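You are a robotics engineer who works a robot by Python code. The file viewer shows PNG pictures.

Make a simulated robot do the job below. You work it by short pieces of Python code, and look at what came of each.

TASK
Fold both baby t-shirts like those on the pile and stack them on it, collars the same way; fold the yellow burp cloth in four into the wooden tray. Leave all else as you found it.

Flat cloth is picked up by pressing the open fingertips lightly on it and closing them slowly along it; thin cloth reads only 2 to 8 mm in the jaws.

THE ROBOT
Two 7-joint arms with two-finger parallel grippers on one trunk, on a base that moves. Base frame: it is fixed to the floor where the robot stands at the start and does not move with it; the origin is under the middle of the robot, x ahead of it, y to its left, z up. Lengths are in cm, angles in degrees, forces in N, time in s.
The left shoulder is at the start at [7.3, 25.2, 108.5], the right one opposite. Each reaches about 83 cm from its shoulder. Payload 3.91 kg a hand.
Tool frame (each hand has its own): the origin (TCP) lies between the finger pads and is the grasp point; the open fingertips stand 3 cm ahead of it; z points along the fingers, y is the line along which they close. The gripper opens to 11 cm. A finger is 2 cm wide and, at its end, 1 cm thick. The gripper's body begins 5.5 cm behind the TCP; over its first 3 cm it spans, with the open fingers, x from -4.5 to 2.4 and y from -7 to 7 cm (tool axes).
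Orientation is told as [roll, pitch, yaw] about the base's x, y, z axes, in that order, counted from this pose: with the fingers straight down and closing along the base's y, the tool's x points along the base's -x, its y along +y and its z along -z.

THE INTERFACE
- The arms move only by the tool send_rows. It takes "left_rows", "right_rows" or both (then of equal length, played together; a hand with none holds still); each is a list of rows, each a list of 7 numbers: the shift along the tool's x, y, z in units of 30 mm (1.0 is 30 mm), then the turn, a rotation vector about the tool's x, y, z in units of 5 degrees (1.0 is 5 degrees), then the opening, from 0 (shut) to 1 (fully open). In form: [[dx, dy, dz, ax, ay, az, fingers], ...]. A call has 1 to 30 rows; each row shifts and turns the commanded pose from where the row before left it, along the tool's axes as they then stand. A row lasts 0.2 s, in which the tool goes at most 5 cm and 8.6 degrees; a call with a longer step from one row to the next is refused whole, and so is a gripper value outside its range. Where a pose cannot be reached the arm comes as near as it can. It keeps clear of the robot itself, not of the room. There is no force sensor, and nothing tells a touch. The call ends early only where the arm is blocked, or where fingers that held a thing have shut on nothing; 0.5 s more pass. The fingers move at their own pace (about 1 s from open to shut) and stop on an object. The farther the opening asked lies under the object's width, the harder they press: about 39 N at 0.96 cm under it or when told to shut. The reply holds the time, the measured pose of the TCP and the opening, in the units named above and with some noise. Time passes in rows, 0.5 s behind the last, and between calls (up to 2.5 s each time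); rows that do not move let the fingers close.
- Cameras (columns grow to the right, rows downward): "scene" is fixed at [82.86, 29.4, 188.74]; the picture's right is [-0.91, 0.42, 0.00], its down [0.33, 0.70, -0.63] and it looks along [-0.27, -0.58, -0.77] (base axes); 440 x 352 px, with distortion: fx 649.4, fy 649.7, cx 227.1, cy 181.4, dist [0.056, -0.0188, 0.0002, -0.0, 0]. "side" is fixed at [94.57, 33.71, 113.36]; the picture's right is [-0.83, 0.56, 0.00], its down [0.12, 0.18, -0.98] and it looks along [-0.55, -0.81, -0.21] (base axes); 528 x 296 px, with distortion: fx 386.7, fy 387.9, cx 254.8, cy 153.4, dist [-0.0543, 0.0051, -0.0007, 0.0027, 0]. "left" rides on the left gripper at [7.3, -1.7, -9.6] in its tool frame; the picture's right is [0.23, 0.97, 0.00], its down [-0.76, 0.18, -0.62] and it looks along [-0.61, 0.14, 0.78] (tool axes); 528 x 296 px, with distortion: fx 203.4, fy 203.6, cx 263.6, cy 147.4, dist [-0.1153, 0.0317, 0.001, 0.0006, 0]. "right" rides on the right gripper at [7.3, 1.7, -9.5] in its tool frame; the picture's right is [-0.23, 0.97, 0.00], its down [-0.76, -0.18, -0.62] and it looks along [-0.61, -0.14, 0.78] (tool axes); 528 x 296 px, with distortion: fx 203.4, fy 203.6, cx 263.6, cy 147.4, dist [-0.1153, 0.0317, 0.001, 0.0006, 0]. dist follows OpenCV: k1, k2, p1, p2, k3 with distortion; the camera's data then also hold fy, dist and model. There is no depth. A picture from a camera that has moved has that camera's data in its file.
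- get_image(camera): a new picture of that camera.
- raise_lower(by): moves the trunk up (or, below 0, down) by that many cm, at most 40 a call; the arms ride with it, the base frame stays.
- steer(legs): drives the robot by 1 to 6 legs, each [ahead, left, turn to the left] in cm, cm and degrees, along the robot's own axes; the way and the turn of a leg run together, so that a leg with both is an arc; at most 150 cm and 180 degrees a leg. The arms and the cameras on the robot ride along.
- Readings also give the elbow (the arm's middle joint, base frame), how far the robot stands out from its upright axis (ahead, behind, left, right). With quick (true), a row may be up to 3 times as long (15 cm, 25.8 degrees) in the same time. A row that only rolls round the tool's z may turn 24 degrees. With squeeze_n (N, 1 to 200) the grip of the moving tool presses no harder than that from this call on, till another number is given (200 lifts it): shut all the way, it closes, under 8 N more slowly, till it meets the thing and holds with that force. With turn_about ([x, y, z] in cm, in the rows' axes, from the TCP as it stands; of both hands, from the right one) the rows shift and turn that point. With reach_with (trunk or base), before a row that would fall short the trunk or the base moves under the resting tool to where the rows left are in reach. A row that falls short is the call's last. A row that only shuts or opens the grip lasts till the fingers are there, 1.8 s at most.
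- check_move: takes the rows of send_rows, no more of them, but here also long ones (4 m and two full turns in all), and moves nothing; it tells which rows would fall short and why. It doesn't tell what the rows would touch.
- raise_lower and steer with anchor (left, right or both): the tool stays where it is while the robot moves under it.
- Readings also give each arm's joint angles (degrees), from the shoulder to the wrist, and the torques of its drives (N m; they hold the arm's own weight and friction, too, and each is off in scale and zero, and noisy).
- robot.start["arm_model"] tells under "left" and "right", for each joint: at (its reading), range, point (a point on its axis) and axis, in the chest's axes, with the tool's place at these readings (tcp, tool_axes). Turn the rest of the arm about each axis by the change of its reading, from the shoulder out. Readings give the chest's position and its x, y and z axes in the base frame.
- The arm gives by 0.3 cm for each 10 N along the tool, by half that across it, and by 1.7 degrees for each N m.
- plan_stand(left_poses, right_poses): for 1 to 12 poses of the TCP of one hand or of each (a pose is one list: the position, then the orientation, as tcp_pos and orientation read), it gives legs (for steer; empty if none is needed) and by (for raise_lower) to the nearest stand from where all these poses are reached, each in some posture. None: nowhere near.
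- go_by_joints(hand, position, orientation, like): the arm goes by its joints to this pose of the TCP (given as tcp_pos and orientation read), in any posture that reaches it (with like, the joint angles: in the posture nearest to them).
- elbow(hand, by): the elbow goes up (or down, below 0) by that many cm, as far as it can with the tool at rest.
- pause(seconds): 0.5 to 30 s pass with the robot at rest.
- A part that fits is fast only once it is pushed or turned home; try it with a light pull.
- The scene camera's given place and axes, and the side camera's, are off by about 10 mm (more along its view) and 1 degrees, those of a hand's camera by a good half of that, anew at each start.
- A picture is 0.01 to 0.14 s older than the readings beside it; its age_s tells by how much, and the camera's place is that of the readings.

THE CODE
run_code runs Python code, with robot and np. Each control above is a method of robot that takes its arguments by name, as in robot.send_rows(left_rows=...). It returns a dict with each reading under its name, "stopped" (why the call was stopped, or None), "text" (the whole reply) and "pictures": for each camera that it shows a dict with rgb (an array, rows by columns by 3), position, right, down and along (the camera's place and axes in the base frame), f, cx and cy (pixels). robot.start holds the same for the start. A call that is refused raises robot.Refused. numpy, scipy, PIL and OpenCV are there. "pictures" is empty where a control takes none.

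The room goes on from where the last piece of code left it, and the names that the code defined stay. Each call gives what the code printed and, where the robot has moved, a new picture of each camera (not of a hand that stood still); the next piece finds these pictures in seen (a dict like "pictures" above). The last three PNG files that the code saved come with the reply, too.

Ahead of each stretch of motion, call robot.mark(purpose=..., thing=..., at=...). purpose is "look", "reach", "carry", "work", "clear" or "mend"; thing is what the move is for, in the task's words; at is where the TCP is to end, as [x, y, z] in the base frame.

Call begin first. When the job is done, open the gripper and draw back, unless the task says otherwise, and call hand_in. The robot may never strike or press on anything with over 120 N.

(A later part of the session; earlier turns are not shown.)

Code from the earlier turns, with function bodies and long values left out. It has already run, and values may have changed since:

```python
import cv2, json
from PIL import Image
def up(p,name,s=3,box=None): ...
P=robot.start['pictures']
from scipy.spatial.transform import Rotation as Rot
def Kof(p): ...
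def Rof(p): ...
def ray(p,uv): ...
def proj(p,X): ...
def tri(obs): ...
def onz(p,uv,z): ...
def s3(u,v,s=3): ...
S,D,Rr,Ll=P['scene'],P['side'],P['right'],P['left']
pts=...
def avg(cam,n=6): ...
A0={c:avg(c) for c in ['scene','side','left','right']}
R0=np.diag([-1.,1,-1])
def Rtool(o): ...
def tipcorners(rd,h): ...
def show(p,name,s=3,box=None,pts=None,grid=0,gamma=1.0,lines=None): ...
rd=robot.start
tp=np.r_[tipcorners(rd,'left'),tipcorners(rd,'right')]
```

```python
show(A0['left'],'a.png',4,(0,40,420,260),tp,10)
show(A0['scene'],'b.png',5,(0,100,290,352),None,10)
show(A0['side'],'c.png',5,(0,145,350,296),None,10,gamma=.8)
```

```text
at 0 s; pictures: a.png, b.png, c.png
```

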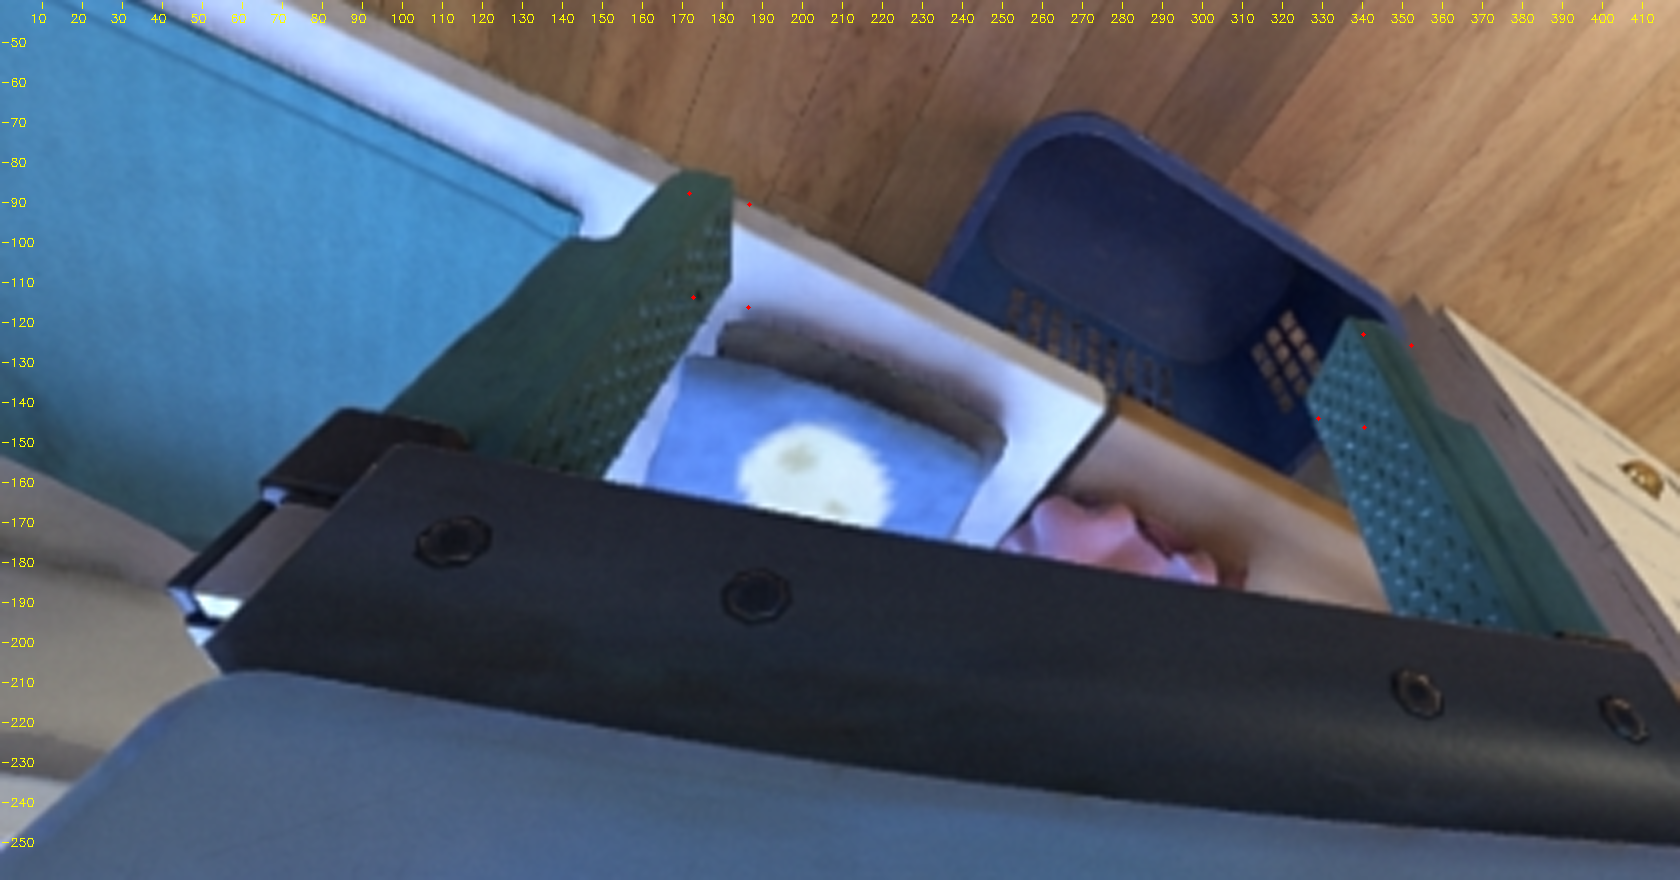

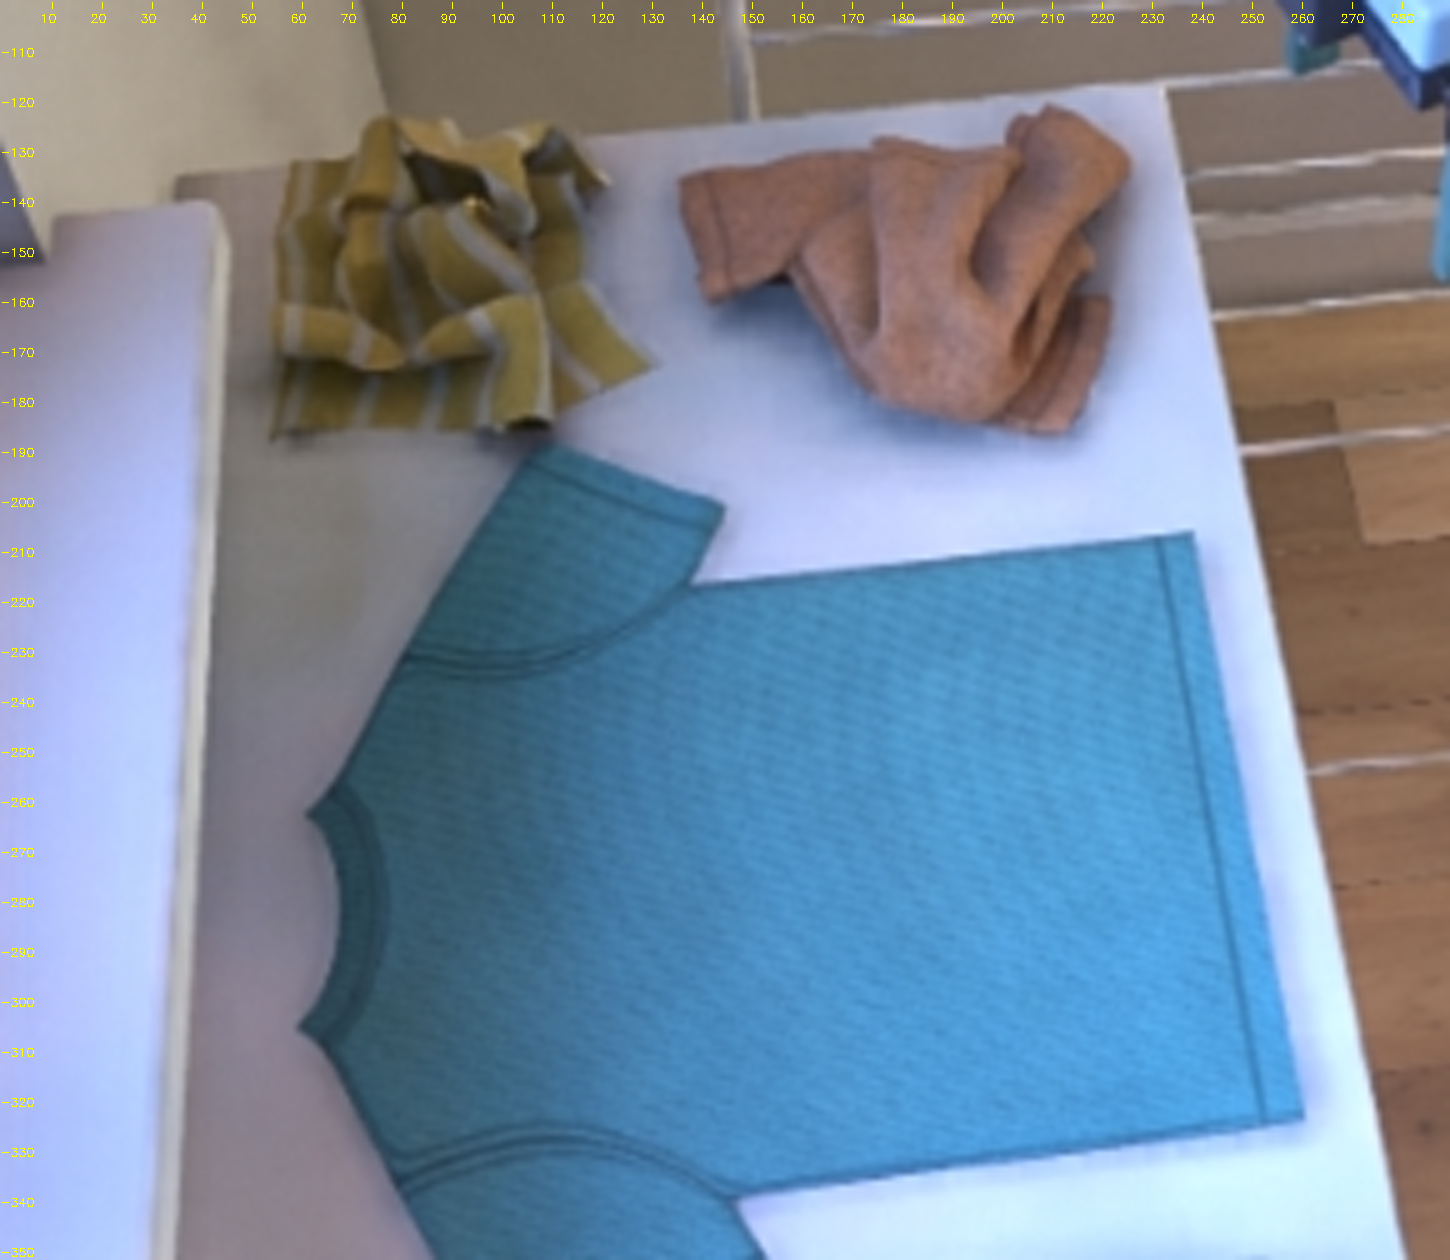

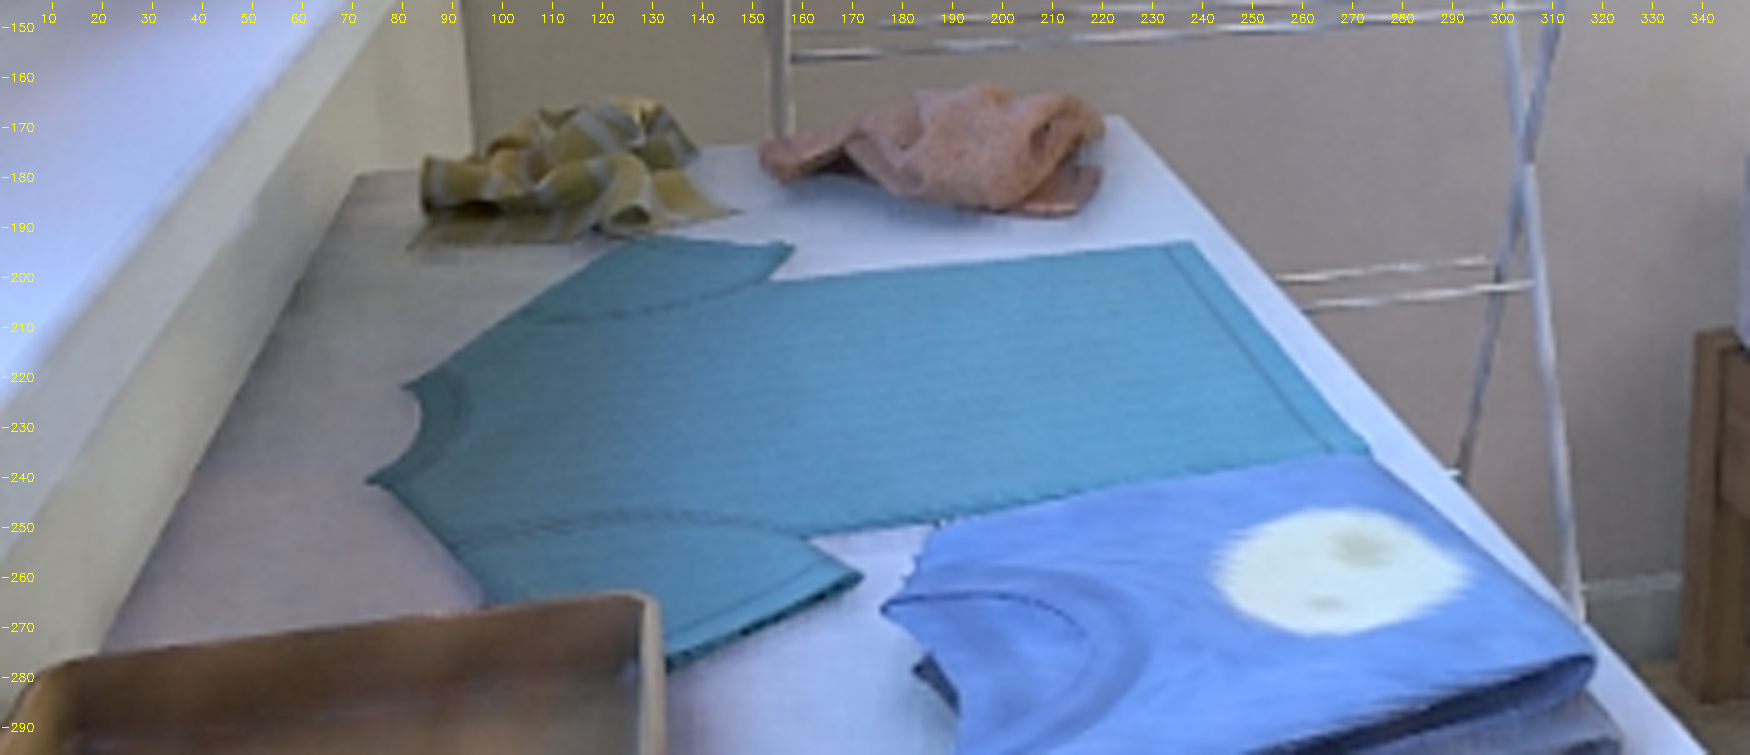

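```python
from scipy.optimize import least_squares
def px(X,Y,s,x0=0,y0=0): return ((X+.5)/s-.5+x0,(Y+.5)/s-.5+y0)
CAL={c:np.zeros(6) for c in['scene','side','left','right']}
def corr(p,c,k=None):
    k=CAL[c] if k is None else k
    q=dict(p);R=Rof(p); U,_,Vt=np.linalg.svd(R);R=U@Vt
    q['position']=np.array(p['position'])+R.T@k[:3]
    Rn=(R.T@Rot.from_rotvec(np.radians(k[3:])).as_matrix()).T
    q['right'],q['down'],q['along']=Rn
    return q
OBS=[] # (cam, picture, pointname or xyz, uv, sigma)
def add(c,p,name,uv,sig=.6): OBS.append((c,p,name,np.array(uv,float),sig))
for n,xy in dict(hemR=(1193,532),hemL=(1305,1117),tabc=(1165,86),colR=(304,815),colL=(297,1027),slR=(726,507),apR=(693,586),apL=(738,1198),tabb=(174,177),y1=(660,366),y2=(270,440)).items(): add('scene',A0['scene'],n,px(*xy,5,0,100))
for n,xy in dict(hemR=(1192,241),tabc=(1120,116),colR=(399,386),colL=(365,481),slR=(796,245),apR=(770,282),apL=(808,538),tabb=(357,175),y1=(744,211),y2=(408,248),moon=(1360,548)).items(): add('side',A0['side'],n,px(*xy,5,0,145))
for n,xy in dict(hemR=(728,274),hemL=(1308,326),tabc=(90,182),f1=(113,82),f2=(453,95),moon=(1548,460)).items(): add('right',A0['right'],n,px(*xy,4,100,40),.8)
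for n,xy in dict(f1=(422,540),f2=(583,1072)).items(): add('scene',A0['scene'],n,px(*xy,5,230,60))
for n,xy in dict(hemL=(583,212),moon=(797,456)).items(): add('left',A0['left'],n,px(*xy,4,0,40),.8)
def addtip(c,pred,obs,s,x0,y0,sig,hand=None):
    uv=proj(A0[c],tp); i=np.argmin(np.linalg.norm(uv-px(*pred,s,x0,y0),axis=1))
    add(c,A0[c],tp[i],px(*obs,s,x0,y0),sig)
for a,b in [((292,445),(294,482)),((339,428),(341,468)),((147,242),(147,276)),((192,227),(189,262)),((606,1152),(626,1215)),((623,1178),(642,1240))]: addtip('scene',a,b,5,230,60,2.)
for a,b in [((108,456),(91,431)),((157,455),(137,431)),((269,492),(255,463)),((323,490),(306,463)),((793,594),(797,560)),((869,591),(870,557)),((1182,674),(1203,638)),((1268,670),(1288,635))]: addtip('side',a,b,6,230,50,2.)
for a,b in [((972,207),(912,189)),((972,309),(914,287)),((357,334),(336,311)),((401,418),(381,392))]: addtip('right',a,b,4,100,40,1.2)
for a,b in [((749,204),(733,178)),((748,307),(732,279)),((1363,334),(1346,316)),((1318,418),(1307,396))]: addtip('left',a,b,4,0,40,1.2)
ZP=dict(hemR=.4,hemL=.4,colR=.4,colL=.4,slR=.4,apR=.4,apL=.4,tabc=0,tabb=0)
def BA(verbose=True):
    names=sorted({o[2] for o in OBS if isinstance(o[2],str)})
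    X0=[tri([(o[1],o[3]) for o in OBS if isinstance(o[2],str) and o[2]==n])[0] for n in names]
    cams=list(CAL)
    def res(x):
        ks={c:x[6*i:6*i+6] for i,c in enumerate(cams)};zt=x[24];X=dict(zip(names,x[25:].reshape(-1,3)))
        r=[];cache={}
        for c,p,n,uv,s in OBS:
            if id(p) not in cache: cache[id(p)]=corr(p,c,ks[c])
            r+=list((proj(cache[id(p)],X[n] if isinstance(n,str) else n)[0]-uv)/s)
        for c in cams:
            sg=np.array([.8,.8,1.5,.7,.7,.7]) if c in('scene','side') else np.array([.45,.45,.7,.45,.45,.45])
            r+=list(ks[c]/sg)
        for n in names:
            if n in ZP: r.append((X[n][2]-zt-ZP[n])/.12)
            if n in('f1','f2'): r.append((X[n][2]-1)/.6)
        return np.array(r)
    x0=np.r_[np.zeros(24),82,np.ravel(X0)]
    s=least_squares(res,x0,loss='soft_l1',f_scale=2)
    cov=np.linalg.inv(s.jac.T@s.jac)
    for i,c in enumerate(cams): CAL[c]=s.x[6*i:6*i+6]; print(c,CAL[c].round(2))
    print('zt',s.x[24].round(2),'+-',np.sqrt(cov[24,24]).round(2))
    X=dict(zip(names,s.x[25:].reshape(-1,3)))
    if verbose:
        for n in names: print(n,X[n].round(2))
        r=res(s.x)
        for i,o in enumerate(OBS):
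            if np.abs(r[2*i:2*i+2]).max()>1.5: print('res',o[0],o[2],(r[2*i:2*i+2]*o[4]).round(1))
    return X,s.x[24]
X,zt=BA()
```

```text
scene [ 8.08 -4.18  3.41 -1.14 -3.45  3.68]
side [-0.47 -0.13  0.57 -0.85  0.53  0.88]
left [ 0.4   0.57  0.06  0.65 -0.46  0.04]
right [ 0.59  4.6   0.18 12.81 -1.51  5.7 ]
zt 80.67 +- 0.22
apL [ 73.09 -27.65  81.04]
apR [ 64.89 -53.66  81.08]
colL [ 85.41 -42.    81.02]
colR [ 82.49 -50.91  81.04]
f1 [  -6.3  -102.31    1.34]
f2 [  6.64 -59.5    0.83]
hemL [ 53.31 -20.52  81.17]
hemR [ 45.43 -45.8   81.14]
moon [ 61.72 -10.44  84.41]
slR [ 62.24 -56.8   81.18]
tabb [ 78.   -87.84  80.62]
tabc [ 34.72 -70.87  80.55]
y1 [ 61.99 -65.43  81.02]
y2 [ 78.41 -70.13  80.94]
res scene hemR [1.6 0.2]
res scene hemL [2.3 0.3]
res scene tabc [ 0.8 -4. ]
res side slR [0.  1.3]
res right hemR [-0.7 18.9]
res right hemL [-1.8  3.7]
res right tabc [ 1.1 30.7]
res right f1 [ -4.1 -45.1]
res right f2 [  0.4 -55.2]
res right moon [1.4 1.1]
res scene f1 [-1.   1.6]
res left moon [-1.6 -1.6]
res scene [ 37.69411669 -40.55849632  98.11518763] [-4.7 -1. ]
res scene [ 35.69417761 -40.57245876  98.12216893] [-4.5 -2.4]
res scene [ 37.77796479 -52.55818511  98.13613144] [-5.6 -0.8]
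res scene [ 35.77802571 -52.57214754  98.14311275] [-4.8 -1.8]
res scene [ 44.01739692  -8.81702411 100.20339175] [-5.6  0.6]
res scene [ 44.02088744  -7.81706827 100.21211829] [-5.1  1. ]
res right [ 35.70116495 -41.57243282  98.12391425] [ -5.  -17.8]
res right [ 37.70110403 -41.55847039  98.11693295] [  0.1 -16.3]
res right [ 35.77802571 -52.57214754  98.14311275] [ 2.  -0.3]
res right [ 37.77796479 -52.55818511  98.13613144] [1.9 1.5]
at 0 s; pictures: none, as the robot has not moved
```

```python
OBS[:]=[o for o in OBS if not(isinstance(o[2],str) and o[2] in('f1','f2'))]
X,zt=BA()
```

```text
scene [ 0.02 -0.39  2.97  0.61  0.04  0.32]
side [ 0.65  0.48  2.03 -0.34 -0.01  0.07]
left [ 0.27  0.45  0.02  0.15  0.09 -0.31]
right [ 0.91  0.48 -0.82 -0.25 -0.67  0.51]
zt 81.36 +- 0.2
apL [ 72.64 -25.87  81.78]
apR [ 64.79 -51.67  81.74]
colL [ 84.66 -39.04  81.75]
colR [ 81.93 -47.78  81.76]
hemL [ 53.36 -20.18  81.71]
hemR [ 45.35 -45.54  81.76]
moon [61.44 -9.5  85.32]
slR [ 62.2  -54.92  81.85]
tabb [ 77.87 -83.59  81.31]
tabc [ 35.19 -69.87  81.34]
y1 [ 61.97 -63.49  81.55]
y2 [ 78.14 -66.52  81.66]
res side slR [-0.  1.]
res right moon [-1.4  1.7]
at 0 s; pictures: none, as the robot has not moved
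```

```python
TH=-17.7; O=np.array([35.19,-69.87]); ZT=81.36
eu=np.array([np.cos(np.radians(TH)),np.sin(np.radians(TH))]); ev=np.array([-eu[1],eu[0]])
def W(u,v,h=0): 
    q=O+u*eu+v*ev; return np.array([q[0],q[1],ZT+h])
def T(X): 
    X=np.array(X,float);d=X[:2]-O; return np.array([d@eu,d@ev,X[2]-ZT])
def ortho(p,c,name=None,h=.4,ur=(-8,50),vr=(-6,110),s=12,gamma=1,marks=None):
    q=corr(p,c)
    us=ur[1]-(np.arange(int((ur[1]-ur[0])*s))+.5)/s; vs=vr[1]-(np.arange(int((vr[1]-vr[0])*s))+.5)/s
    V,U=np.meshgrid(vs,us)
    XY=O+U[...,None]*eu+V[...,None]*ev
    uv=proj(q,np.c_[XY.reshape(-1,2),np.full(U.size,ZT+h)]).reshape(*U.shape,2).astype(np.float32)
    im=cv2.remap(np.ascontiguousarray(p['rgb']),uv[...,0],uv[...,1],cv2.INTER_CUBIC)
    if gamma!=1: im=(255*(im/255.)**gamma).astype(np.uint8)
    f=lambda u,v:(int(round((vr[1]-v)*s)),int(round((ur[1]-u)*s)))
    for u in range(int(np.ceil(ur[0]/5))*5,int(ur[1])+1,5):
        cv2.putText(im,str(u),(2,f(u,0)[1]+4),0,.45,(255,255,0),1)
        for v in range(int(np.ceil(vr[0]/5))*5,int(vr[1])+1,5):
            cv2.drawMarker(im,f(u,v),(255,255,0),cv2.MARKER_CROSS,7 if u%10==0 and v%10==0 else 3,1)
    for v in range(int(np.ceil(vr[0]/5))*5,int(vr[1])+1,5): cv2.putText(im,str(v),(f(0,v)[0]-8,12),0,.45,(255,255,0),1)
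    if marks is not None:
        for m in marks: cv2.circle(im,f(m[0],m[1]),4,(255,0,0),1)
    if name: Image.fromarray(im).save(name)
    return im
def hit(p,c,uv,h=.4): return T(onz(corr(p,c),uv,ZT+h)).round(1)
def trit(obs):
    Xx,e=tri([(corr(p,c),uv) for p,c,uv in obs]); return T(Xx).round(1),e
for n in X: print(n,T(X[n]).round(1))
print('robot',T([0,0,0]), 'L',T(rd['left_tcp_pos']),'R',T(rd['right_tcp_pos']))
ortho(A0['scene'],'scene','a.png',vr=(-6,65),s=16)
ortho(A0['side'],'side','b.png',h=3.8,vr=(30,100),s=14)
im1=ortho(A0['left'],'left',None,h=3.8,vr=(40,110),s=11);im2=ortho(A0['right'],'right',None,h=3.8,vr=(40,110),s=11)
Image.fromarray(np.hstack([im1,im2])).save('c.png')
print('table left corner',hit(A0['left'],'left',px(1108,400,4,0,40),0))
print('sill',trit([(A0['scene'],'scene',px(215,205,5,0,100)),(A0['side'],'side',s3(235,401))]))
```

```text
apL [22.3 53.3  0.4]
apR [22.7 26.3  0.4]
colL [37.8 44.4  0.4]
colR [37.8 35.3  0.4]
hemL [ 2.2 52.9  0.3]
hemR [ 2.3 26.3  0.4]
moon [ 6.7 65.5  4. ]
slR [21.2 22.5  0.5]
tabb [44.8 -0.1 -0.1]
tabc [-0.  0. -0.]
y1 [23.6 14.2  0.2]
y2 [39.9 16.2  0.3]
robot [-54.76694749  55.86353428 -81.36      ] L [-13.05295998  66.71988936  21.9       ] R [-5.44884221 22.20449996 19.77      ]
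table left corner [-0.6 77.5  0. ]
sill (array([38.8, 17.6, 15.8]), [0.14, 0.14])
at 0 s; pictures: a.png, b.png, c.png
```

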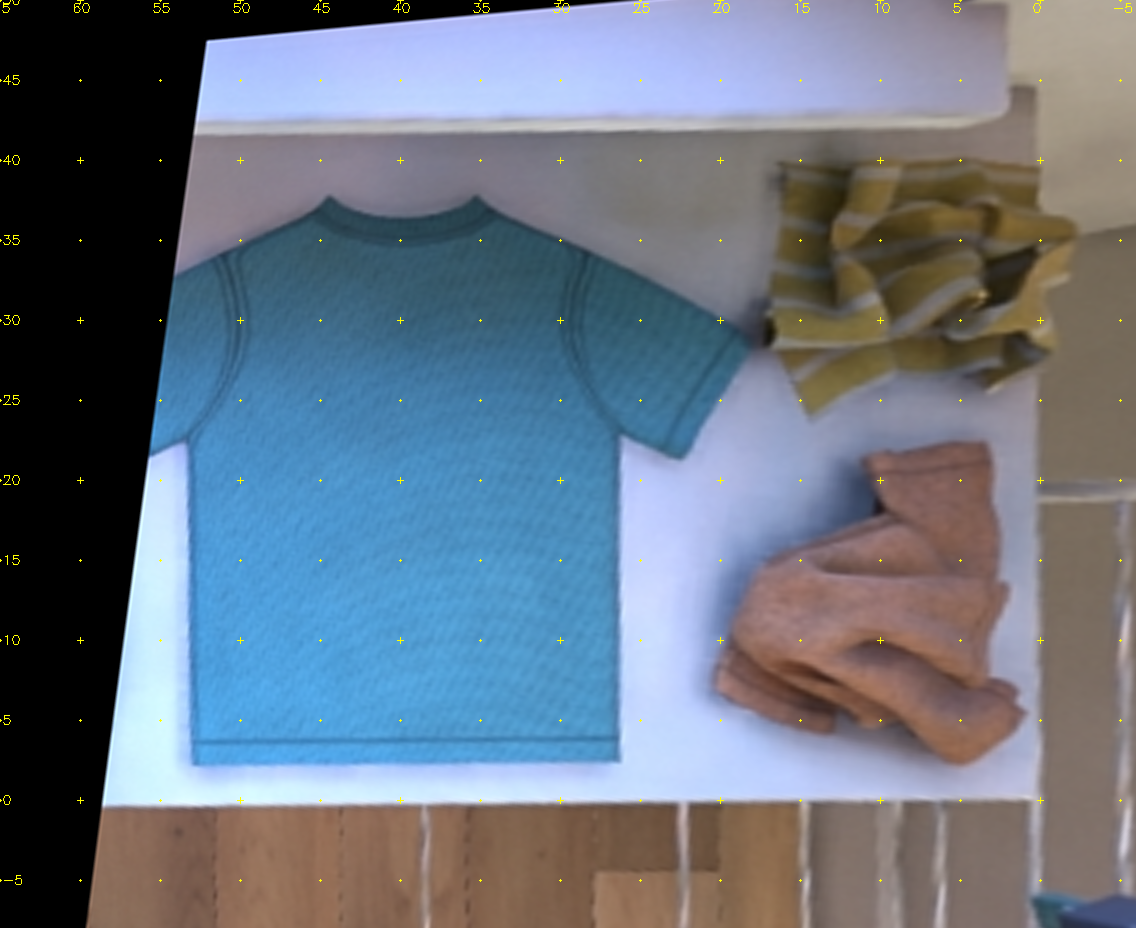

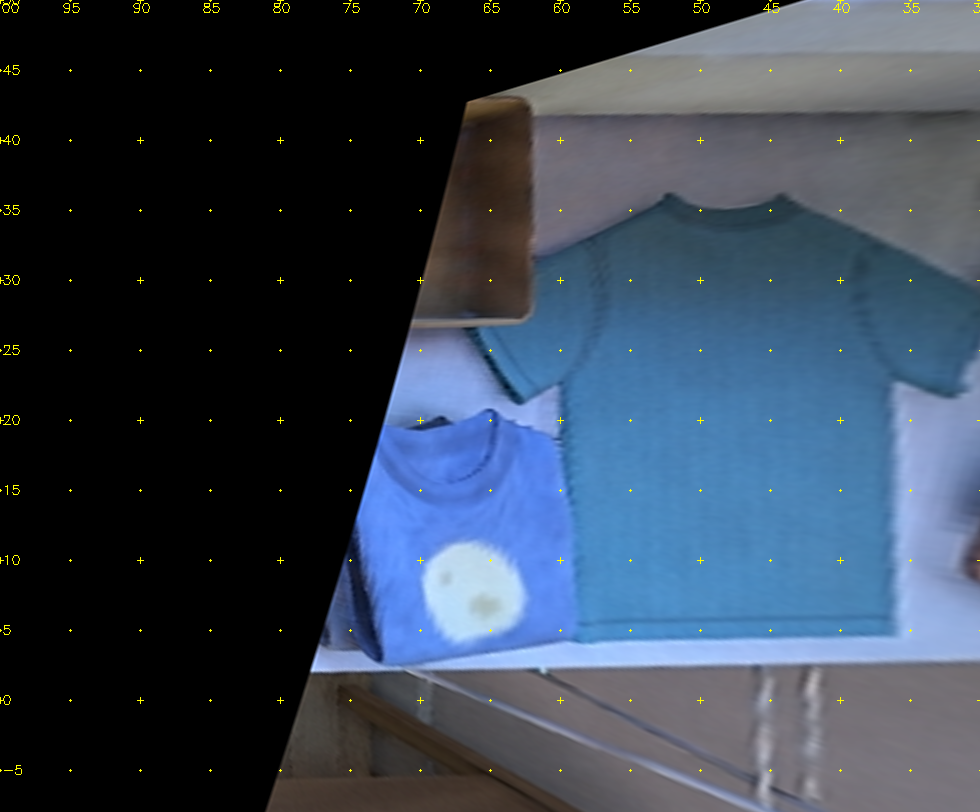

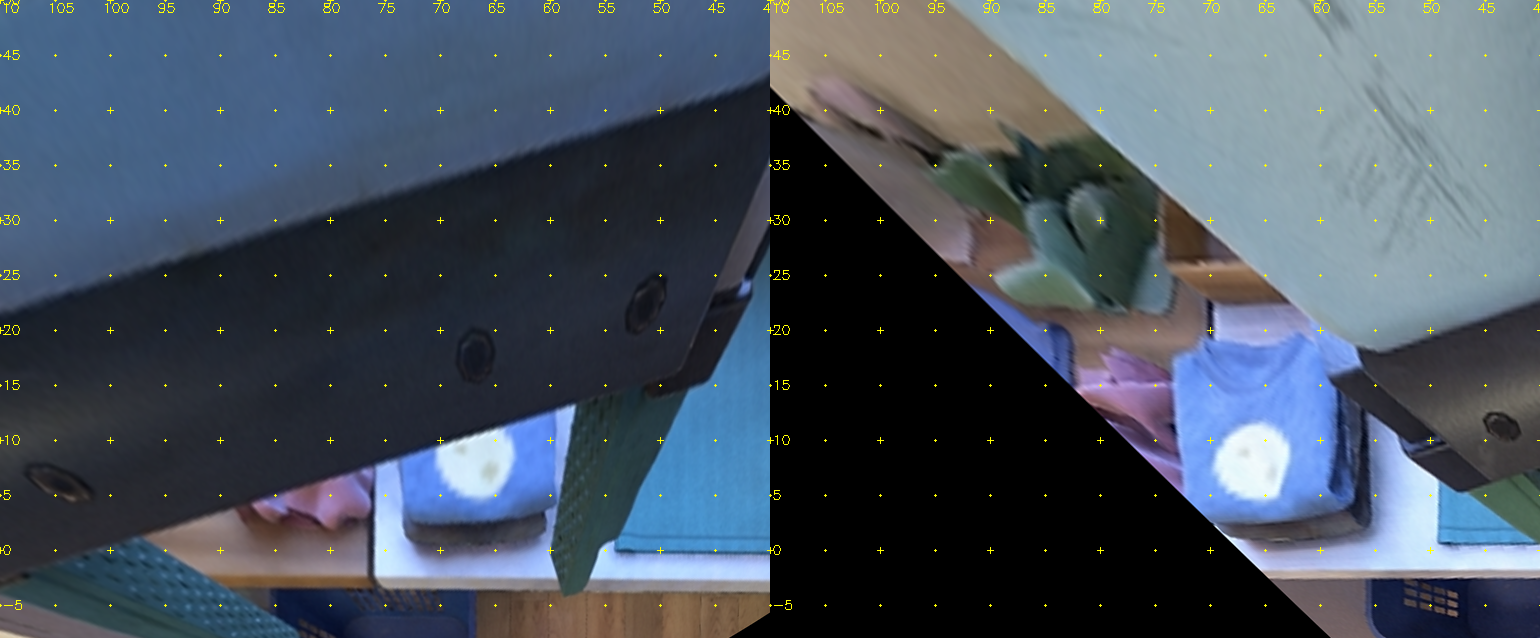

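```python
Sc,Sd,Rc,Lc=[corr(A0[c],c) for c in['scene','side','right','left']]
def onplane(q,uv,ax,val):
    o,d=ray(q,uv);a=T(o);b=T(o+d)-a;return (a+b*(val-a[ax])/b[ax]).round(1)
f2=hit(A0['scene'],'scene',px(583,1072,5,230,60),-ZT+1);f1=hit(A0['scene'],'scene',px(422,540,5,230,60),-ZT+1);print('feet',f1,f2)
print('feet rcam',hit(A0['right'],'right',px(113,82,4,100,40),-ZT+1),hit(A0['right'],'right',px(453,95,4,100,40),-ZT+1))
print('cross',trit([(A0['scene'],'scene',s3(1082,205)),(A0['side'],'side',s3(915,535))]))
for n,xy in dict(top=(1012,55),r1=(965,265),cross=(915,535),other_top=(878,200)).items(): print(n,onplane(Sd,s3(*xy),0,f2[0]))
print('basket',trit([(A0['left'],'left',px(1062,112,4,0,40)),(A0['right'],'right',px(1190,65,4,100,40))]), trit([(A0['left'],'left',px(1400,310,4,0,40)),(A0['right'],'right',px(1585,110,4,100,40))]))
print('sill under',onplane(Sd,s3(238,432),0,38.8),onplane(Sd,s3(0,760),0,38.8),onplane(Sd,s3(0,680),0,38.8))
print('bed foot',hit(A0['scene'],'scene',s3(1190,492),-ZT))
print('elbows',T(rd['left_elbow']),T(rd['right_elbow']))
show(A0['side'],'a.png',3,None,None,20,gamma=.7)
show(A0['right'],'b.png',8,(400,110,528,260),None,10,gamma=.7)
```

```text
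feet [-38.5 -50.2 -80.4] [-38.9  -2.7 -80.4]
feet rcam [ 19.8 -51.  -80.4] [ 19.8  -3.4 -80.4]
cross (array([-40.7, -30. , -15.2]), [0.06, 0.06])
top [-38.9  -3.5  46.3]
r1 [-38.9 -13.3  23.3]
cross [-38.9 -25.7 -13.9]
other_top [-38.9 -41.7  30.8]
basket (array([  2.1,  77.2, -53.7]), [0.09, 0.09]) (array([  2. , 127.8, -57.7]), [0.18, 0.18])
sill under [38.8 18.9 13.5] [38.8 74.9 13.1] [38.8 73.7 15.5]
bed foot [-70.3 -48.8 -81.4]
elbows [-25.89905917  94.34183237  37.04      ] [-30.08251638   3.90896508  37.33      ]
at 0 s; pictures: a.png, b.png
```

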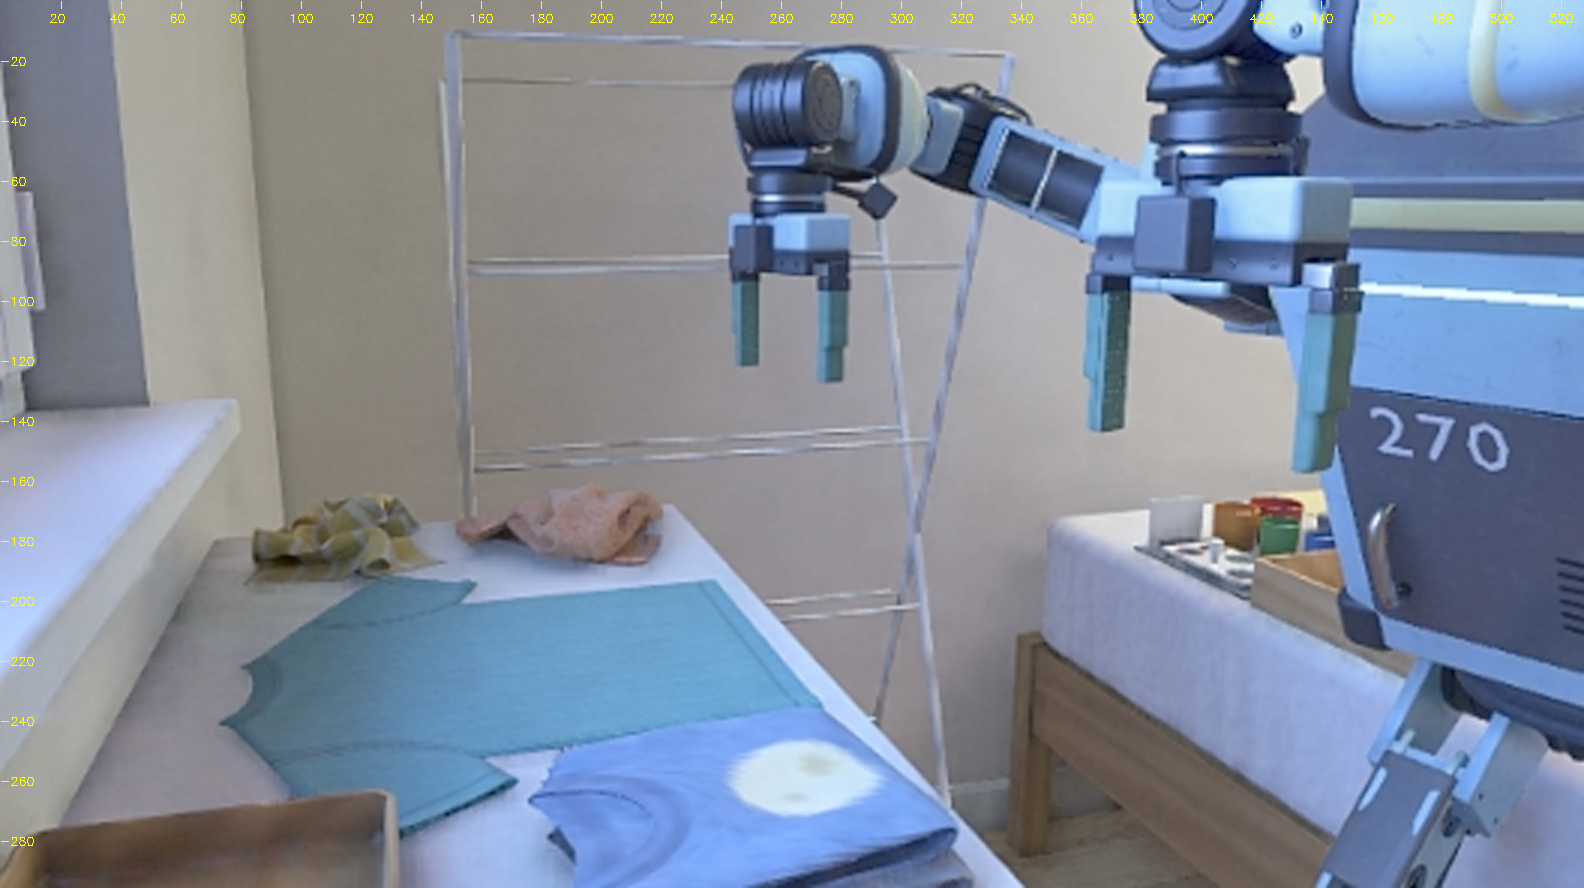

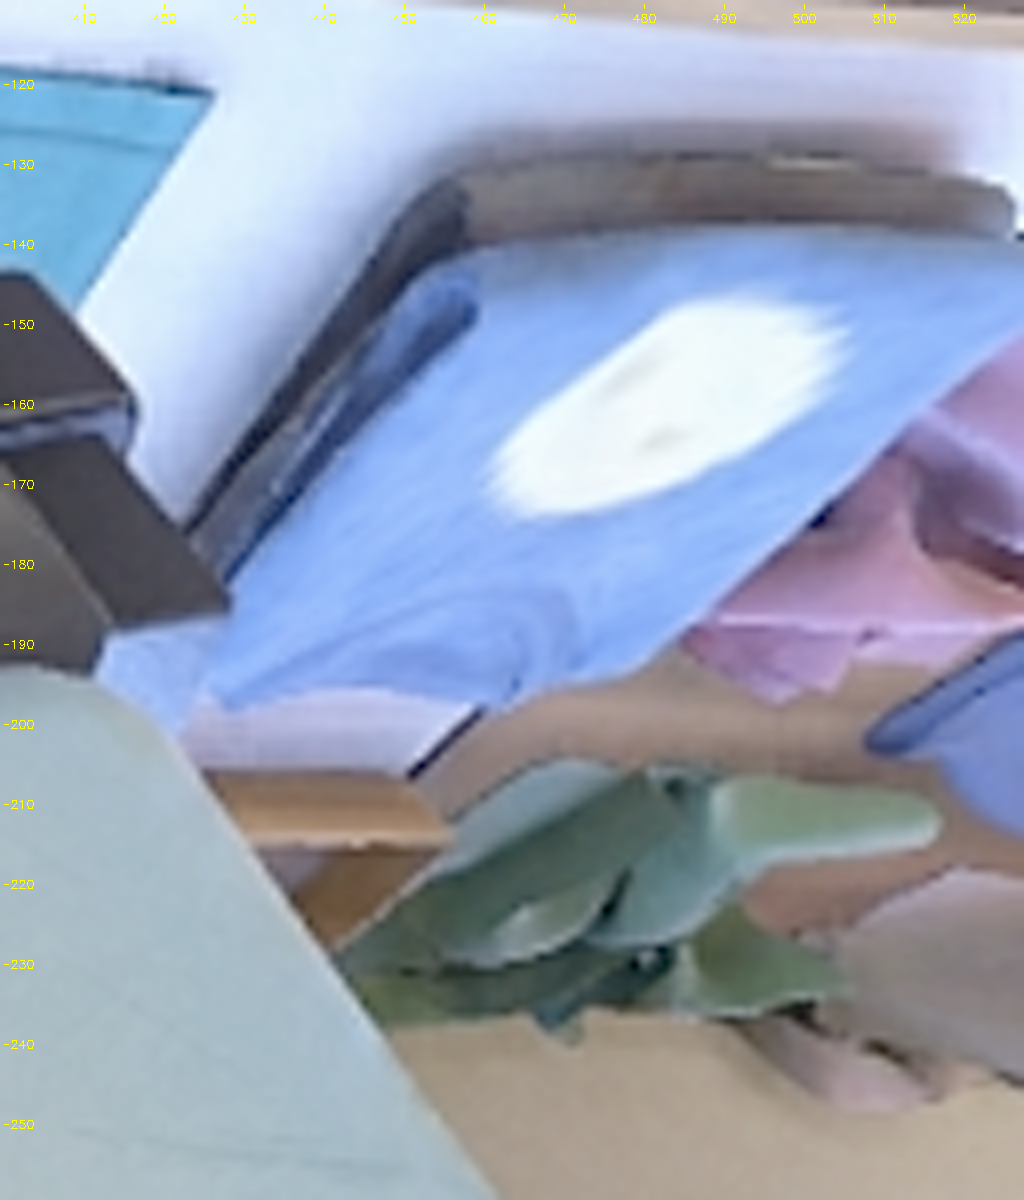

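```python
AM=robot.start['arm_model']
B=np.array([[eu[0],ev[0],0],[eu[1],ev[1],0],[0,0,1.]])  # table->base
def Rt(yaw=0,tu=0,tv=0):
    # yaw in table frame (0: closing along v, camera toward robot); tu: fingers lean to +u ; tv: fingers lean to +v
    return B@Rot.from_rotvec(np.radians([tv,-tu,0])).as_matrix()@Rot.from_euler('z',yaw,degrees=True).as_matrix()@R0
def tip(u,v,h,R):  # TCP for fingertip centre at u,v,h
    return W(u,v,h)-3*R[:,2]
def ori(R): return Rot.from_matrix(R@R0).as_euler('xyz',degrees=True)
def fk(h,q,chest):
    m=AM[h];Rr_=np.eye(3);t=np.zeros(3);pts=[]
    for i in range(7):
        p=np.array(m['point'][i]);a=np.array(m['axis'][i]);a=a/np.linalg.norm(a)
        pts.append(Rr_@p+t)
        Ri=Rot.from_rotvec(a*np.radians(q[i]-m['at'][i])).as_matrix()
        t=t+Rr_@(p-Ri@p);Rr_=Rr_@Ri
    cp,cR=chest
    return cp+cR@(Rr_@np.array(m['tcp'])+t), cR@Rr_@np.array(m['tool_axes']).T, np.array([cp+cR@p for p in pts])
def chest_of(r): return np.array(r['chest position']),np.array(r['chest axes']).T
for h in('left','right'):
    p,R,pts=fk(h,rd[h+'_joint angles'],chest_of(rd));print(p.round(2),ori(R).round(1),pts.round(1).tolist())
def pose6(u,v,h,R): return list(tip(u,v,h,R).round(2))+list(ori(R).round(1))
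Lp=[pose6(4,27,0,Rt()),pose6(4,40,0,Rt()),pose6(28,57,0,Rt()),pose6(28,35,0,Rt()),pose6(20,66,5,Rt())]
Rp=[pose6(28,22,0,Rt()),pose6(28,44,0,Rt()),pose6(4,52,0,Rt()),pose6(4,40,0,Rt())]
r=robot.plan_stand(left_poses=[[float(x) for x in p] for p in Lp],right_poses=[[float(x) for x in p] for p in Rp]);print(r)
print(robot.check_move(right_rows=[[-5,0,0,0,0,0,1],[-5,0,0,0,0,0,1]]))
print('knee',onplane(Sd,(440,295),1,56),onplane(Sd,(445,200),1,56))
```

```text
[ 42.98  -2.36 103.26] [ 0.5  0.  -0.3] [[7.3, 18.2, 108.5], [7.3, 25.2, 108.5], [16.7, 26.9, 111.4], [39.1, 27.9, 118.4], [42.3, 18.3, 120.2], [43.0, -2.5, 122.3], [43.0, -2.5, 116.8]]
[ 36.72 -47.08 101.09] [-0.1  0.3  0.4] [[7.3, -18.2, 108.5], [7.3, -25.2, 108.5], [6.5, -34.7, 111.4], [7.6, -57.0, 118.7], [17.8, -55.6, 119.8], [36.8, -47.0, 120.1], [36.8, -47.1, 114.6]]
{'stopped': None, 'text': 'legs: [[30.0, -37.5, 0.0]]\nby: 10.0', 'legs': [[30.0, -37.5, 0.0]], 'by': 10.0, 'pictures': {}}
{'stopped': None, 'text': 'right hand would fall short: row 2 (row 2: joint 2 at its end (1 is at the shoulder); short by 0.9 cm and 0.0 degrees; another posture of the arm reaches the last pose; with reach_with the robot looks for a place from which the rows are in reach)', 'right hand would fall short': 'row 2 (row 2: joint 2 at its end (1 is at the shoulder); short by 0.9 cm and 0.0 degrees; another posture of the arm reaches the last pose; with reach_with the robot looks for a place from which the rows are in reach)', 'pictures': {}}
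knee [-35.1  56.  -16.9] [-33.3  56.    5. ]
at 0 s; pictures: scene, side
```

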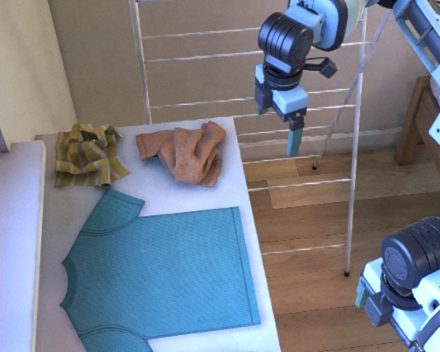

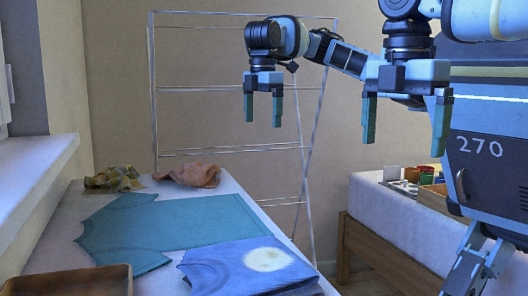

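```python
def rotm(a,t):
    K=np.array([[0,-a[2],a[1]],[a[2],0,-a[0]],[-a[1],a[0],0]]);return np.eye(3)+np.sin(t)*K+(1-np.cos(t))*K@K
MD={h:(np.array(AM[h]['point'],float),np.array([np.array(a)/np.linalg.norm(a) for a in AM[h]['axis']]),np.array(AM[h]['at']),np.array(AM[h]['tcp']),Rot.from_matrix(np.array(AM[h]['tool_axes']).T).as_matrix(),np.array(AM[h]['range'])) for h in AM}
def fk(h,q,chest,jac=False):
    Pp,Ax,at,tc,Rc_,rg=MD[h];cp,cR=chest;R=cR.copy();t=cp.copy();pts=[];axs=[]
    for i in range(7):
        pts.append(R@Pp[i]+t);axs.append(R@Ax[i])
        Ri=rotm(Ax[i],np.radians(q[i]-at[i]));t=t+R@(Pp[i]-Ri@Pp[i]);R=R@Ri
    p=R@tc+t;pts=np.array(pts);axs=np.array(axs)
    if jac: return p,R@Rc_,pts,np.r_[np.cross(axs,p-pts).T,20*axs.T]
    return p,R@Rc_,pts
def ik(h,p,R,chest,q0,it=60):
    q=np.array(q0,float);rg=MD[h][5]
    for i in range(it):
        pp,RR,pts,J=fk(h,q,chest,True);e=np.r_[p-pp,20*Rot.from_matrix(R@RR.T).as_rotvec()]
        if np.linalg.norm(e)<.02: break
        dq=np.degrees(J.T@np.linalg.solve(J@J.T+.5*np.eye(6),e));m=np.abs(dq).max()
        q=np.clip(q+dq*min(1,12/m),rg[:,0],rg[:,1])
    return q,np.linalg.norm(e),pts
def chest_at(u,v,yaw=0,r=None):
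    r=r or rd;cp,cR=chest_of(r);x,y,a=r['robot x, y, heading']
    Z=rotm([0,0,1],np.radians(TH+yaw-a));b=W(u,v,-ZT)
    return b+Z@(cp-np.array([x,y,0])),Z@cR
def rack(P_): t=T(P_); return ((t[1]-(-3.5-(46.3-min(t[2],46.3))*.40))*.93)
ch=chest_at(-31,49)
qR0=[125,35,60,80,72,-96,30]
for n,(u,v,h,R) in dict(a=(24,22,14,Rt()),b=(26.3,21.3,0,Rt()),c=(26.3,43,1,Rt(tv=-30)),d=(5.5,51,0,Rt()),e=(5.5,43,1,Rt(tv=30)),f=(10,10,2,Rt()),g=(32,14,1,Rt())).items():
    q,e,pts=ik('right',tip(u,v,h,R),R,ch,qR0);qR0=q;print('R',n,q.round(0),round(e,2),T(pts[3]).round(0),'rack',round(rack(pts[3])))
    if n=='a': qRa=q.copy()
qL=rd['left_joint angles']
for n,(u,v,h,R) in dict(a=(8,35,14,Rt()),b=(5.5,28,0,Rt()),c=(5.5,37,1,Rt(tv=-30)),d=(26.3,58,0,Rt()),e=(26.3,37,1,Rt(tv=30)),f=(20,66,5,Rt()),g=(33,70,3,Rt(tu=15))).items():
    q,e,pts=ik('left',tip(u,v,h,R),R,ch,qL);qL=q;print('L',n,q.round(0),round(e,2),T(pts[3]).round(0))
c0=chest_of(rd)
for s in np.linspace(0,1,7):
    p,R,pts=fk('right',np.array(rd['right_joint angles'])*(1-s)+qRa*s,c0);print(p.round(0),ori(R).round(0),T(pts[3]).round(0),round(rack(pts[3])))
```

```text
R a [ 109.   42.  -57.   92.   82. -115.   46.] 0.02 [ 3.  4. 23.] rack 15
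R b [  97.   42.  -62.   87.   72. -100.   40.] 0.0 [ 1.  4. 18.] rack 18
R c [ 110.   -3.  -85.   58.   62. -115.   57.] 0.02 [ 9. 29. 21.] rack 39
R d [  93.    9.  -74.  114.   68. -110.   97.] 0.0 [ 6. 22. 12.] rack 36
R e [ 77.  41. -57. 133.  72. -83.  79.] 0.01 [-3.  4. 10.] rack 21
R f [ 79.  77. -49. 121.  82. -94.  41.] 0.0 [-15.  -8.  22.] rack 5
R g [  99.   38.  -56.   67.   66. -101.   21.] 0.0 [ 3.  6. 18.] rack 19
L a [135. -10. -88.  85. -76.  90. -85.] 0.0 [ 8. 66. 35.]
L b [ 121.  -23. -100.   73.  -87.   80.  -84.] 0.38 [ 6. 59. 27.]
L c [ 117.   12.  -99.  114. -105.   54.  -74.] 0.0 [ 9. 78. 24.]
L d [ 125.   19. -106.   80.  -83.   77. -120.] 0.02 [ 9. 82. 29.]
L e [ 117.  -23. -115.   14.  -89.  105. -129.] 24.06 [ 5. 59. 22.]
L f [ 129.   37. -101.  103.  -85.   82. -115.] 0.0 [ 4. 92. 31.]
L g [ 125.   35. -102.   85.  -97.   71. -128.] 0.0 [ 5. 91. 29.]
[ 37. -47. 101.] [-0.  0.  0.] [-30.   4.  37.] 10
[ 38. -48.  98.] [ 6. -0. -5.] [-29.   3.  31.] 12
[ 41. -47.  96.] [10.  1. -8.] [-26.   4.  26.] 15
[ 45. -44.  94.] [12.  2. -8.] [-22.   7.  22.] 19
[ 49. -39.  94.] [12.  3. -6.] [-17.  11.  20.] 23
[ 52. -33.  95.] [ 8.  2. -3.] [-12.  17.  21.] 28
[ 55. -27.  98.] [ 0. -0. -0.] [-9. 23. 23.] 33
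at 0 s; pictures: none, as the robot has not moved
```

```python
def ikm(h,p,R,chest,q0,hel=None):
    # posture with the best joint-limit margin
    rg=MD[h][5];mid=rg.mean(1);hw=(rg[:,1]-rg[:,0])/2
    def f(q):
        pp,RR,pts=fk(h,q,chest);m=np.minimum(q-rg[:,0],rg[:,1]-q)
        r=[10*(pp-p),200*Rot.from_matrix(R@RR.T).as_rotvec(),.1*np.maximum(0,25-m),.002*(q-q0)]
        if hel is not None: r.append([.05*(pts[3][2]-ZT-hel)])
        return np.concatenate(r)
    q0=np.clip(np.array(q0,float),rg[:,0]+1,rg[:,1]-1)
    s=least_squares(f,q0,bounds=(rg[:,0],rg[:,1]),xtol=1e-4,ftol=1e-4);q=s.x;pp,RR,pts=fk(h,q,chest)
    return q,np.linalg.norm(pp-p),pts,np.minimum(q-rg[:,0],rg[:,1]-q).min()
qR_=np.array([115,25,-75,80,75,-95,50.]);qL_=np.array([125,10,-95,90,-80,85,-90.])
RP=[(26.3,21.3,0,Rt(tu=8)),(26.3,43,1,Rt(tv=-30,tu=8)),(26.3,58,0,Rt(tu=8)),(26.3,36,1,Rt(tv=30,tu=8))]
LP=[(5.5,28,0,Rt()),(5.5,37,1,Rt(tv=-30)),(5.5,51,0,Rt()),(5.5,42,1,Rt(tv=30))]
for st in[(-29,45,0),(-27,45,0),(-29,43,0),(-29,42,5),(-29,47,-5)]:
    ch=chest_at(*st);out=[]
    for h,PP,q0 in(('right',RP,qR_),('left',LP,qL_)):
        for u,v,hh,R in PP:
            q,e,pts,m=ikm(h,tip(u,v,hh,R),R,ch,q0);out.append('%s %.1f m%d'%(h[0],e,m)+(' rk%d'%rack(pts[3]) if h=='right' else ''))
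    print(st,out)
for xy in[(925,290),(965,200),(1010,140),(1050,115),(1100,112),(1250,205),(1400,310)]: print(hit(A0['left'],'left',px(*xy,4,0,40),-54.5))
```

```text
(-29, 45, 0) ['r 0.0 m26 rk11', 'r 0.0 m14 rk35', 'r 0.0 m10 rk39', 'r 0.0 m44 rk15', 'l 0.0 m7', 'l 0.0 m21', 'l 0.0 m16', 'l 0.0 m8']
(-27, 45, 0) ['r 0.0 m26 rk10', 'r 0.0 m15 rk34', 'r 0.0 m12 rk39', 'r 0.0 m39 rk14', 'l 0.0 m7', 'l 0.0 m18', 'l 0.0 m13', 'l 0.0 m7']
(-29, 43, 0) ['r 0.0 m25 rk10', 'r 0.0 m10 rk35', 'r 0.0 m5 rk40', 'r 0.0 m45 rk15', 'l 0.0 m11', 'l 0.0 m18', 'l 0.0 m14', 'l 0.0 m11']
(-29, 42, 5) ['r 0.0 m25 rk9', 'r 0.0 m15 rk34', 'r 0.0 m12 rk39', 'r 0.0 m40 rk13', 'l 0.0 m7', 'l 0.0 m21', 'l 0.0 m17', 'l 0.0 m8']
(-29, 47, -5) ['r 0.0 m26 rk12', 'r 0.0 m10 rk36', 'r 0.0 m5 rk40', 'r 0.0 m43 rk17', 'l 0.0 m9', 'l 0.0 m19', 'l 0.0 m14', 'l 0.0 m10']
[ 28.8  74.2 -54.5]
[ 16.3  73.1 -54.5]
[  7.8  74.1 -54.5]
[  3.3  76.4 -54.5]
[  0.3  80.7 -54.5]
[  0.3 100.8 -54.5]
[  1.1 125.4 -54.5]
at 0 s; pictures: none, as the robot has not moved
```

```python
LAST=dict(rd)
def upd(r):
    global LAST
    if 'left_tcp_pos' in r or 'right_tcp_pos' in r: LAST.update({k:v for k,v in r.items() if k not in('pictures','text')})
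    return r
def state(r=None):
    r=r or LAST
    for h in('left','right'):
        R=Rtool(r[h+'_orientation']);t=T(np.array(r[h+'_tcp_pos'])+3*R[:,2])
        print(h,'tip',t.round(2),'ori(table)',Rot.from_matrix(B.T@R@R0).as_euler('xyz',degrees=True).round(1),'w',r[h+'_grip_width'],'elb',T(r[h+'_elbow']).round(0),'q',np.round(r[h+'_joint angles']).astype(int).tolist())
    x,y,a=r['robot x, y, heading'];print('base',T([x,y,0])[:2].round(1),round(a-TH,1),'chest',r['chest position'],'t',r['t'],'stopped',r['stopped'],'rack',round(rack(r['right_elbow'])))
ch=chest_at(-29,45);R=Rt(tu=8)
q,e,pts,m=ikm('right',tip(24,21.5,16,R),R,ch,qR_,hel=30);print(q.round(),e,m,T(pts[3]))
p,Rb,_=fk('right',q,chest_of(rd));print(p,ori(Rb))
robot.mark(purpose='reach',thing='teal baby t-shirt',at=[float(x) for x in tip(24,21.5,16,R)])
r=upd(robot.go_by_joints(hand='right',position=[float(x) for x in p],orientation=[float(x) for x in ori(Rb)],like=[float(x) for x in q]));state()
def leg_to(u,v,yaw=0):
    x,y,a=LAST['robot x, y, heading'];d=W(u,v)[:2]-[x,y];th=TH+yaw-a
    Z=rotm([0,0,1],np.radians(-a-th/2))[:2,:2];k=np.sinc(np.radians(th/2)/np.pi)
    al=Z@d/k;return [float(al[0]),float(al[1]),float(th)]
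if r['stopped'] is None and rack(r['right_elbow'])>20:
    lg=leg_to(-29,45);print(lg)
    r=upd(robot.steer(legs=[lg]));state();print(r['text'])
```

```text
[138.  47. -95. 104.  97. -91.  57.] 0.00010369301439899755 24.426297414046587 [ 1.82761878 -2.50998862 34.4301886 ]
[ 52.68249204 -23.69000699 100.33070137] [ 4.06111629e-04 -8.00025688e+00  1.71106837e-06]
left tip [-13.06  66.74  18.9 ] ori(table) [ 0.5  0.  17.5] w 11.0 elb [-26.  94.  37.] q [138, 10, -85, 96, -73, 96, -92]
right tip [ 3.02 49.4  15.96] ori(table) [-0.1 -8.  17.8] w 11.0 elb [-11.  20.  33.] q [136, 48, -91, 104, 95, -93, 57]
base [-54.6  55.7] 17.7 chest [5.6, -0.0, 109.59] t 4.1 stopped None rack 27
[23.755150979771948, -14.58396558447607, -17.7]
left tip [13.77 43.05 18.87] ori(table) [0.5 0.  0.1] w 11.0 elb [10. 73. 37.] q [138, 10, -85, 96, -73, 96, -92]
right tip [23.98 21.74 15.97] ori(table) [ 0.  -7.9  0.3] w 11.0 elb [ 2. -2. 33.] q [136, 48, -91, 104, 95, -93, 57]
base [-29.3  45.1] 0.4 chest [26.38, -19.64, 109.6] t 6.4 stopped None rack 6
t: 6.4
left_tcp_pos: [61.39, -33.07, 103.23]
left_orientation: [0.5, 0.0, -17.6]
left_grip_width: 11.0
left_joint angles: [137.5, 9.7, -85.3, 96.3, -72.7, 96.0, -92.1]
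left_joint torques: [16.27, 1.08, 8.52, -2.04, 0.13, -0.15, -0.14]
left_elbow: [66.7, -2.99, 118.41]
right_tcp_pos: [64.25, -56.33, 100.3]
right_orientation: [0.0, -7.9, -17.4]
right_grip_width: 11.0
right_joint angles: [135.5, 47.5, -91.2, 104.3, 95.4, -92.6, 56.8]
right_joint torques: [16.74, -0.97, 7.65, -2.59, -0.08, 0.05, -0.29]
right_elbow: [36.49, -72.79, 114.83]
trunk travel left (down, up): [-35.0, 16.5]
robot x, y, heading: [20.96, -17.98, -17.3]
stands out: [56.0, 31.0, 34.0, 55.0]
chest position: [26.38, -19.64, 109.6]
chest axes: [[0.8199, -0.2567, -0.5118], [0.299, 0.9543, 0.0004], [0.4883, -0.1533, 0.8591]]
at 6 s; pictures: scene, right, left, side
```

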